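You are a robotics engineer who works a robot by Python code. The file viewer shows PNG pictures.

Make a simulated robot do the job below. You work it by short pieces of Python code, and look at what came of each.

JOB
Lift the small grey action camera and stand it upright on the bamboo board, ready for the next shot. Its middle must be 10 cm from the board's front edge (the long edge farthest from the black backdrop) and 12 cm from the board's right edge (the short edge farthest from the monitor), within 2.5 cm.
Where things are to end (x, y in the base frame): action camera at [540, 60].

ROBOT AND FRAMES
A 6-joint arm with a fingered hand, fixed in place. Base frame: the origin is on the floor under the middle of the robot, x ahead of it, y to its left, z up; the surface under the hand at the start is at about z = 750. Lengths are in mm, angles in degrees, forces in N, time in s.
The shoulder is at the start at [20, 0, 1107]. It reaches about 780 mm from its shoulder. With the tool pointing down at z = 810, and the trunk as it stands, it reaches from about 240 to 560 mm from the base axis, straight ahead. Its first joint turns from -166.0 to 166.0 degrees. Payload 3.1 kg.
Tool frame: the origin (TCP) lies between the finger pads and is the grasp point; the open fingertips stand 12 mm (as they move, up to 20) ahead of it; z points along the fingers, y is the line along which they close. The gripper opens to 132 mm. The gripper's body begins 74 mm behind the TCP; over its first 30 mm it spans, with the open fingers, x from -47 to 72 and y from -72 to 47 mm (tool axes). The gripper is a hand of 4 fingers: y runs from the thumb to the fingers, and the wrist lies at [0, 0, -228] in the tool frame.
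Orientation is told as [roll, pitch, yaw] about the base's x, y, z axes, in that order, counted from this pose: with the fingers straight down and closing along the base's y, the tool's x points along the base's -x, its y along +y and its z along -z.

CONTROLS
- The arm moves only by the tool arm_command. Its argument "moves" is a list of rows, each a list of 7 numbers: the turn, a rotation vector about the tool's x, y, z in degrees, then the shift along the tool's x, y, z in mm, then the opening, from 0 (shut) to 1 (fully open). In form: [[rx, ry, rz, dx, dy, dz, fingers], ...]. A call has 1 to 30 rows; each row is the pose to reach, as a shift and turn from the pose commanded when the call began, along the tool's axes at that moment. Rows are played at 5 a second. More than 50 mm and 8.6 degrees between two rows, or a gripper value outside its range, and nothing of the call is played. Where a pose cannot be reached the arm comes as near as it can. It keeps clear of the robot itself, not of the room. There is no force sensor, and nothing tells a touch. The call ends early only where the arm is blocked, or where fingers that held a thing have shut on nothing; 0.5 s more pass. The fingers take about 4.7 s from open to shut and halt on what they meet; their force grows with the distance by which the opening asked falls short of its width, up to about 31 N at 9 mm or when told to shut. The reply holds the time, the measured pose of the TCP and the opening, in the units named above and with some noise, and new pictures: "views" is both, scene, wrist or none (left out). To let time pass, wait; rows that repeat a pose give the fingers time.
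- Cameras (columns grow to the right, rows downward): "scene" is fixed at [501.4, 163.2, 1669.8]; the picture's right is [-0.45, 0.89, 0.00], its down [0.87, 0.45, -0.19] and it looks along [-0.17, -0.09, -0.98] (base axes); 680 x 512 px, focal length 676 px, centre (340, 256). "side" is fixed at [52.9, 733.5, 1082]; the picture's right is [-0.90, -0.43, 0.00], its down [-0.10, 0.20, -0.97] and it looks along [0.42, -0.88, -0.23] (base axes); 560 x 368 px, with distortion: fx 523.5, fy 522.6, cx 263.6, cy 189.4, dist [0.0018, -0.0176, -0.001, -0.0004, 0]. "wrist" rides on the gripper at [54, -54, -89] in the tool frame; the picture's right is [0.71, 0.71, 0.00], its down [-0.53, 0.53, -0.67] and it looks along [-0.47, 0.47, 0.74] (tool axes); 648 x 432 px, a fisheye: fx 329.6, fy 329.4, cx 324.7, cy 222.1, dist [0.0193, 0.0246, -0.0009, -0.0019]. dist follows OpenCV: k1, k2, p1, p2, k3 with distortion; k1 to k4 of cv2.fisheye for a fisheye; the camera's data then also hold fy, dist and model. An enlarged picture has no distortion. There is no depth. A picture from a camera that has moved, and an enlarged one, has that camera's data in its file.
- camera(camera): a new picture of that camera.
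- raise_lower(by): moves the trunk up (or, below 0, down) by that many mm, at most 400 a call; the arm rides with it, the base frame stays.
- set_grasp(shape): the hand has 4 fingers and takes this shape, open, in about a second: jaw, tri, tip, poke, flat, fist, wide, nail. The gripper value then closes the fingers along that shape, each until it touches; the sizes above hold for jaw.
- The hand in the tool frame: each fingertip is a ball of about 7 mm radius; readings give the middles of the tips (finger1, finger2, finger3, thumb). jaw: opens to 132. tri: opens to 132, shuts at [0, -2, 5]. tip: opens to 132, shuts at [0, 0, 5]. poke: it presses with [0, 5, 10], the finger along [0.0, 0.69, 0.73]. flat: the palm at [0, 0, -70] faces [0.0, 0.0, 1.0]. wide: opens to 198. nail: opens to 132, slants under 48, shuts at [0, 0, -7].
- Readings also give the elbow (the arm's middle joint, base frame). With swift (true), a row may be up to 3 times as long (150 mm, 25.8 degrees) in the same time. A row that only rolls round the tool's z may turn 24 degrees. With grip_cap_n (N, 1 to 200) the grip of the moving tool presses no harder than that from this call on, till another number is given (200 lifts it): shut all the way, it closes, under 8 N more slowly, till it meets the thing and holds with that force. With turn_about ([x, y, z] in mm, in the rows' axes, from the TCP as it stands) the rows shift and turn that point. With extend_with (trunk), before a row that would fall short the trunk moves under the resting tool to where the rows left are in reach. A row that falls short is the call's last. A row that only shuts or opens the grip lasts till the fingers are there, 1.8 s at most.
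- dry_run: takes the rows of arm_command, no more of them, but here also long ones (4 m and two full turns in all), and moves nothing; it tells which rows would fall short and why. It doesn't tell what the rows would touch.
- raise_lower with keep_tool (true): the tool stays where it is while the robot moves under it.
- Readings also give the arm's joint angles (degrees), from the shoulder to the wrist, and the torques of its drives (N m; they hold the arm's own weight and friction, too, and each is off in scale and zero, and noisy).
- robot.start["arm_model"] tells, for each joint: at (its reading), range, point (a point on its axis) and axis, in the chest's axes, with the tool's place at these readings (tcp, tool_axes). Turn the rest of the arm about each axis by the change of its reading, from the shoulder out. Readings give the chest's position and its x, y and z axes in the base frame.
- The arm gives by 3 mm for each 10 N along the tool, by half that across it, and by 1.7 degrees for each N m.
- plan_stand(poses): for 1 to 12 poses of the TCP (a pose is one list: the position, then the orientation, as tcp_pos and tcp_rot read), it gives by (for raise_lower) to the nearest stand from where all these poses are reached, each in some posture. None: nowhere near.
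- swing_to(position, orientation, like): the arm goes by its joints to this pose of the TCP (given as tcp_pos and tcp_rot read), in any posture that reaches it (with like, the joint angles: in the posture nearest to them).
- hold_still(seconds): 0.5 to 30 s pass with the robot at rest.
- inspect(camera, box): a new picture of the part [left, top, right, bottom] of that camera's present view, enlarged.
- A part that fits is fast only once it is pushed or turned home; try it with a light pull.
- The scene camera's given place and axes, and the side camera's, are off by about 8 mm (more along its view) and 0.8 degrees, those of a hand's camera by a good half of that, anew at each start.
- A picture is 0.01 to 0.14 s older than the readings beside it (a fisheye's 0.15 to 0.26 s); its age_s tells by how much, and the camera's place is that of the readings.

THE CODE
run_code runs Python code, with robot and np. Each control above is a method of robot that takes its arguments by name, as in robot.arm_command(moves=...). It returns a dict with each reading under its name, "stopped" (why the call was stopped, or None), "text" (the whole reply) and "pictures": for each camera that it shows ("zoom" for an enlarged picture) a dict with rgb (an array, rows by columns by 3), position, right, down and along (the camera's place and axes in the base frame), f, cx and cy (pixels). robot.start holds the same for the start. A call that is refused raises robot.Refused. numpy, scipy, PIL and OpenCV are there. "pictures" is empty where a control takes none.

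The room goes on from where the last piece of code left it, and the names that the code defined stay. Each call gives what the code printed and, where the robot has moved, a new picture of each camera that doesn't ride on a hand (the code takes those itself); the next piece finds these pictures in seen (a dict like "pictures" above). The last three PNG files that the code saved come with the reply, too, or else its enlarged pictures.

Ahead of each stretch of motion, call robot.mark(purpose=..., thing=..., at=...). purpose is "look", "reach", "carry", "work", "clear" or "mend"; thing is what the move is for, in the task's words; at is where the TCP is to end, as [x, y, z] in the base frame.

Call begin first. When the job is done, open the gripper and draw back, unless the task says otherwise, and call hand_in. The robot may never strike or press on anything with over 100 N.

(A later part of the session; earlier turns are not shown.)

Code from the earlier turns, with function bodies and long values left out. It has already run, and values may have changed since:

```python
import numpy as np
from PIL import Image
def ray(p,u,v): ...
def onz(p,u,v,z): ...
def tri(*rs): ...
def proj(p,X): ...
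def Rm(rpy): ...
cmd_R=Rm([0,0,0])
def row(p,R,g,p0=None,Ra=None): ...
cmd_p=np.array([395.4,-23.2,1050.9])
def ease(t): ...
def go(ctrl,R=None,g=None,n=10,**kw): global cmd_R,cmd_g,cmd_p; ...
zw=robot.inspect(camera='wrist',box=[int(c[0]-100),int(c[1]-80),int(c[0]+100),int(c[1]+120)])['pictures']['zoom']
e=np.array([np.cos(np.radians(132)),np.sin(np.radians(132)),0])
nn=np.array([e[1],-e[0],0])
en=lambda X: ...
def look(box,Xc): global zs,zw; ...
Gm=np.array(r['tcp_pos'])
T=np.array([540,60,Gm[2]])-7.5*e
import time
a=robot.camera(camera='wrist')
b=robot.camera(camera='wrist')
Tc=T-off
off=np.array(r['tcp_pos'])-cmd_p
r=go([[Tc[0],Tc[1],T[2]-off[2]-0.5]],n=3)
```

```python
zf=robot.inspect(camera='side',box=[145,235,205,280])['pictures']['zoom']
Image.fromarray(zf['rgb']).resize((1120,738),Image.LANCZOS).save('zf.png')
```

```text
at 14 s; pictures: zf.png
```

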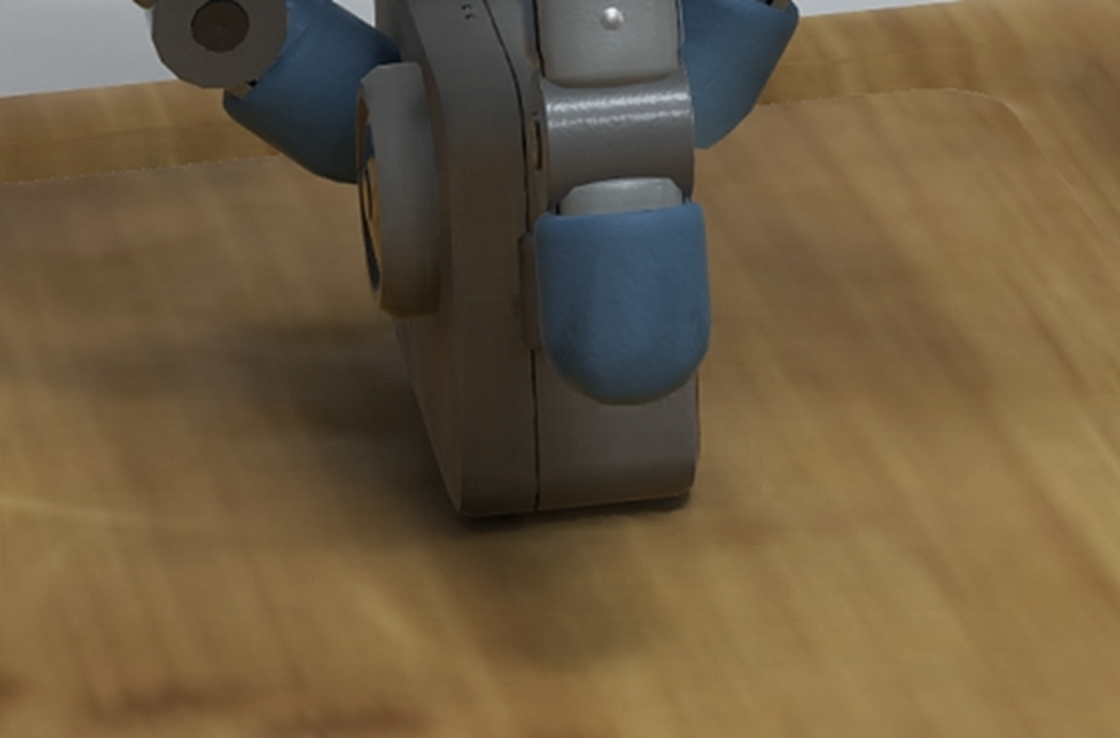

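```python
robot.mark(purpose='clear',thing='action camera',at=[480,5,950])
r=go([cmd_p],g=0.40,n=1)
assert r['grip_width']>42
r=go([cmd_p+[0,0,85],cmd_p+[0,0,115],[480,5,949]],g=1.0,n=13)
ze=robot.inspect(camera='scene',box=[130,290,350,455])['pictures']['zoom']
zs=robot.inspect(camera='side',box=[130,215,230,285])['pictures']['zoom']
w=robot.camera(camera='wrist')['pictures']['wrist'];c=proj(w,[540,60,795])[0]
zw=robot.inspect(camera='wrist',box=[int(c[0]-60),int(c[1]-60),int(c[0]+60),int(c[1]+60)])['pictures']['zoom']
for n,p in [('ze',ze),('zs',zs),('zw',zw)]: Image.fromarray(p['rgb']).save(n+'.png')
```

```text
t: 14.9
tcp_pos: [543.0, 54.8, 806.7]
tcp_rot: [-0.2, -0.1, -47.8]
grip_width: 53.1
shape: tip
fingertips: [[94.7, -0.3, -7.1], [0.2, 33.0, 4.7], [-93.8, 0.0, -6.2], [-0.3, -32.9, 5.4]]
joint angles: [-5.9, 75.5, 0.0, 44.7, -0.1, 59.7, -36.2]
joint torques: [-0.78, -14.89, 0.02, -2.86, -0.04, 0.13, -0.01]
elbow: [292.8, 27.5, 1143.3]
joints allow a turn about the tool's z of: [200.0, -130.0]
trunk travel left (down, up): [-231.0, 154.0]
chest position: [2.0, 0.8, 1105.6]
chest axes: [[1.0, 0.0, -0.0016], [0.0, 1.0, -0.0009], [0.0016, 0.0009, 1.0]]
t: 17.8
tcp_pos: [479.3, 4.3, 950.2]
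tcp_rot: [-0.1, -0.1, -47.8]
grip_width: 130.7
shape: tip
fingertips: [[94.8, -0.1, -8.1], [0.3, 72.9, 5.0], [-95.6, 0.2, -7.9], [-0.3, -72.5, 5.0]]
joint angles: [-0.5, 42.1, 0.0, 78.7, 0.0, 59.1, -41.7]
joint torques: [-0.6, -11.95, -0.06, -3.19, -0.07, 0.2, -0.01]
elbow: [230.0, 2.0, 1287.8]
joints allow a turn about the tool's z of: [210.0, -130.0]
trunk travel left (down, up): [-231.0, 154.0]
chest position: [1.6, 0.6, 1105.6]
chest axes: [[1.0, 0.0, -0.0013], [0.0, 1.0, -0.0007], [0.0013, 0.0007, 1.0]]
at 18 s; pictures: scene, side, ze.png, zs.png, zw.png
```

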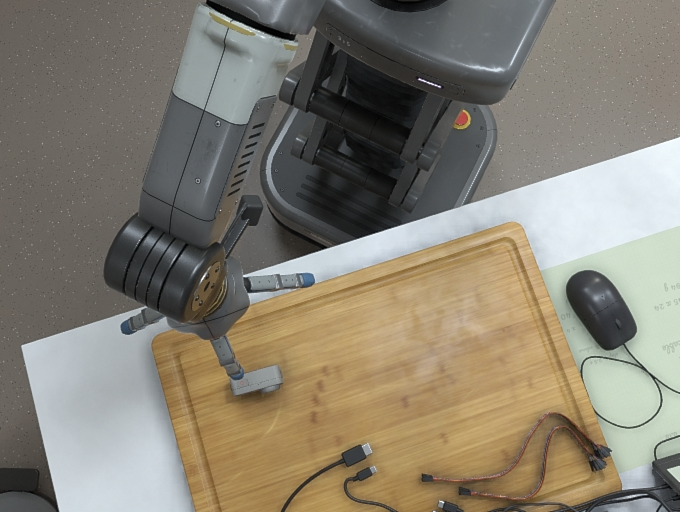

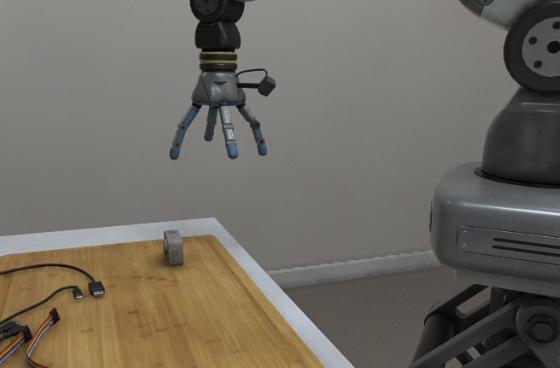

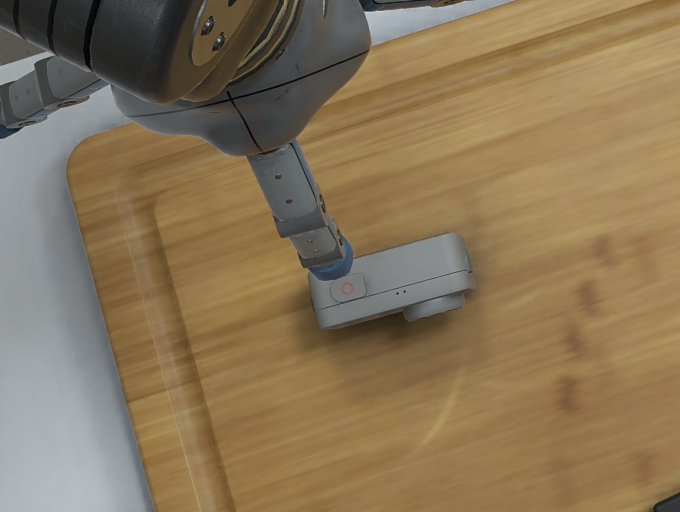

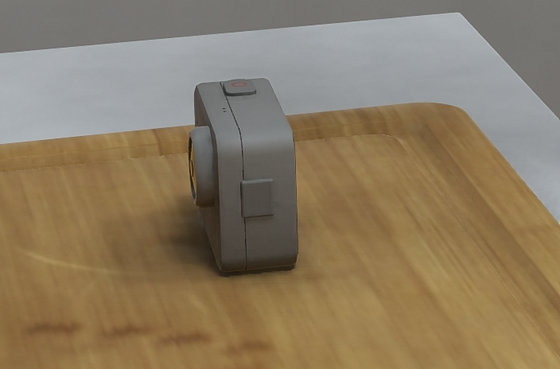

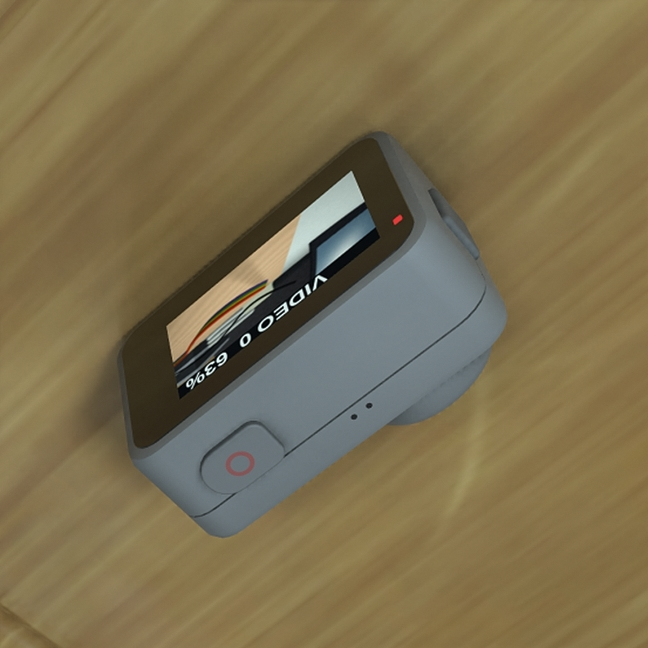

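```python
C=onz(ze,400.5,292.5,816)-4.4*e-6.4*nn
def dist(a,b):
    d=(b-a)[:2]/np.linalg.norm((b-a)[:2]);v=(C-a)[:2];return abs(d[0]*v[1]-d[1]*v[0])
print('middle (scene)',C,'middle (wrist)',onz(zw,361.5,411,816)-4.4*e-6.4*nn)
print('front',dist(onz(ze,100,133,770),onz(ze,510,2,770)),'right',dist(onz(ze,68,180,770),onz(ze,153,510,770)))
```

```text
middle (scene) [541.8  65.  816. ] middle (wrist) [538.   58.4 816. ]
front 99.48445175227381 right 123.60551945468028
at 18 s; pictures: none, as the robot has not moved
```

Request:
hand_in()

```text
Handed in.
```

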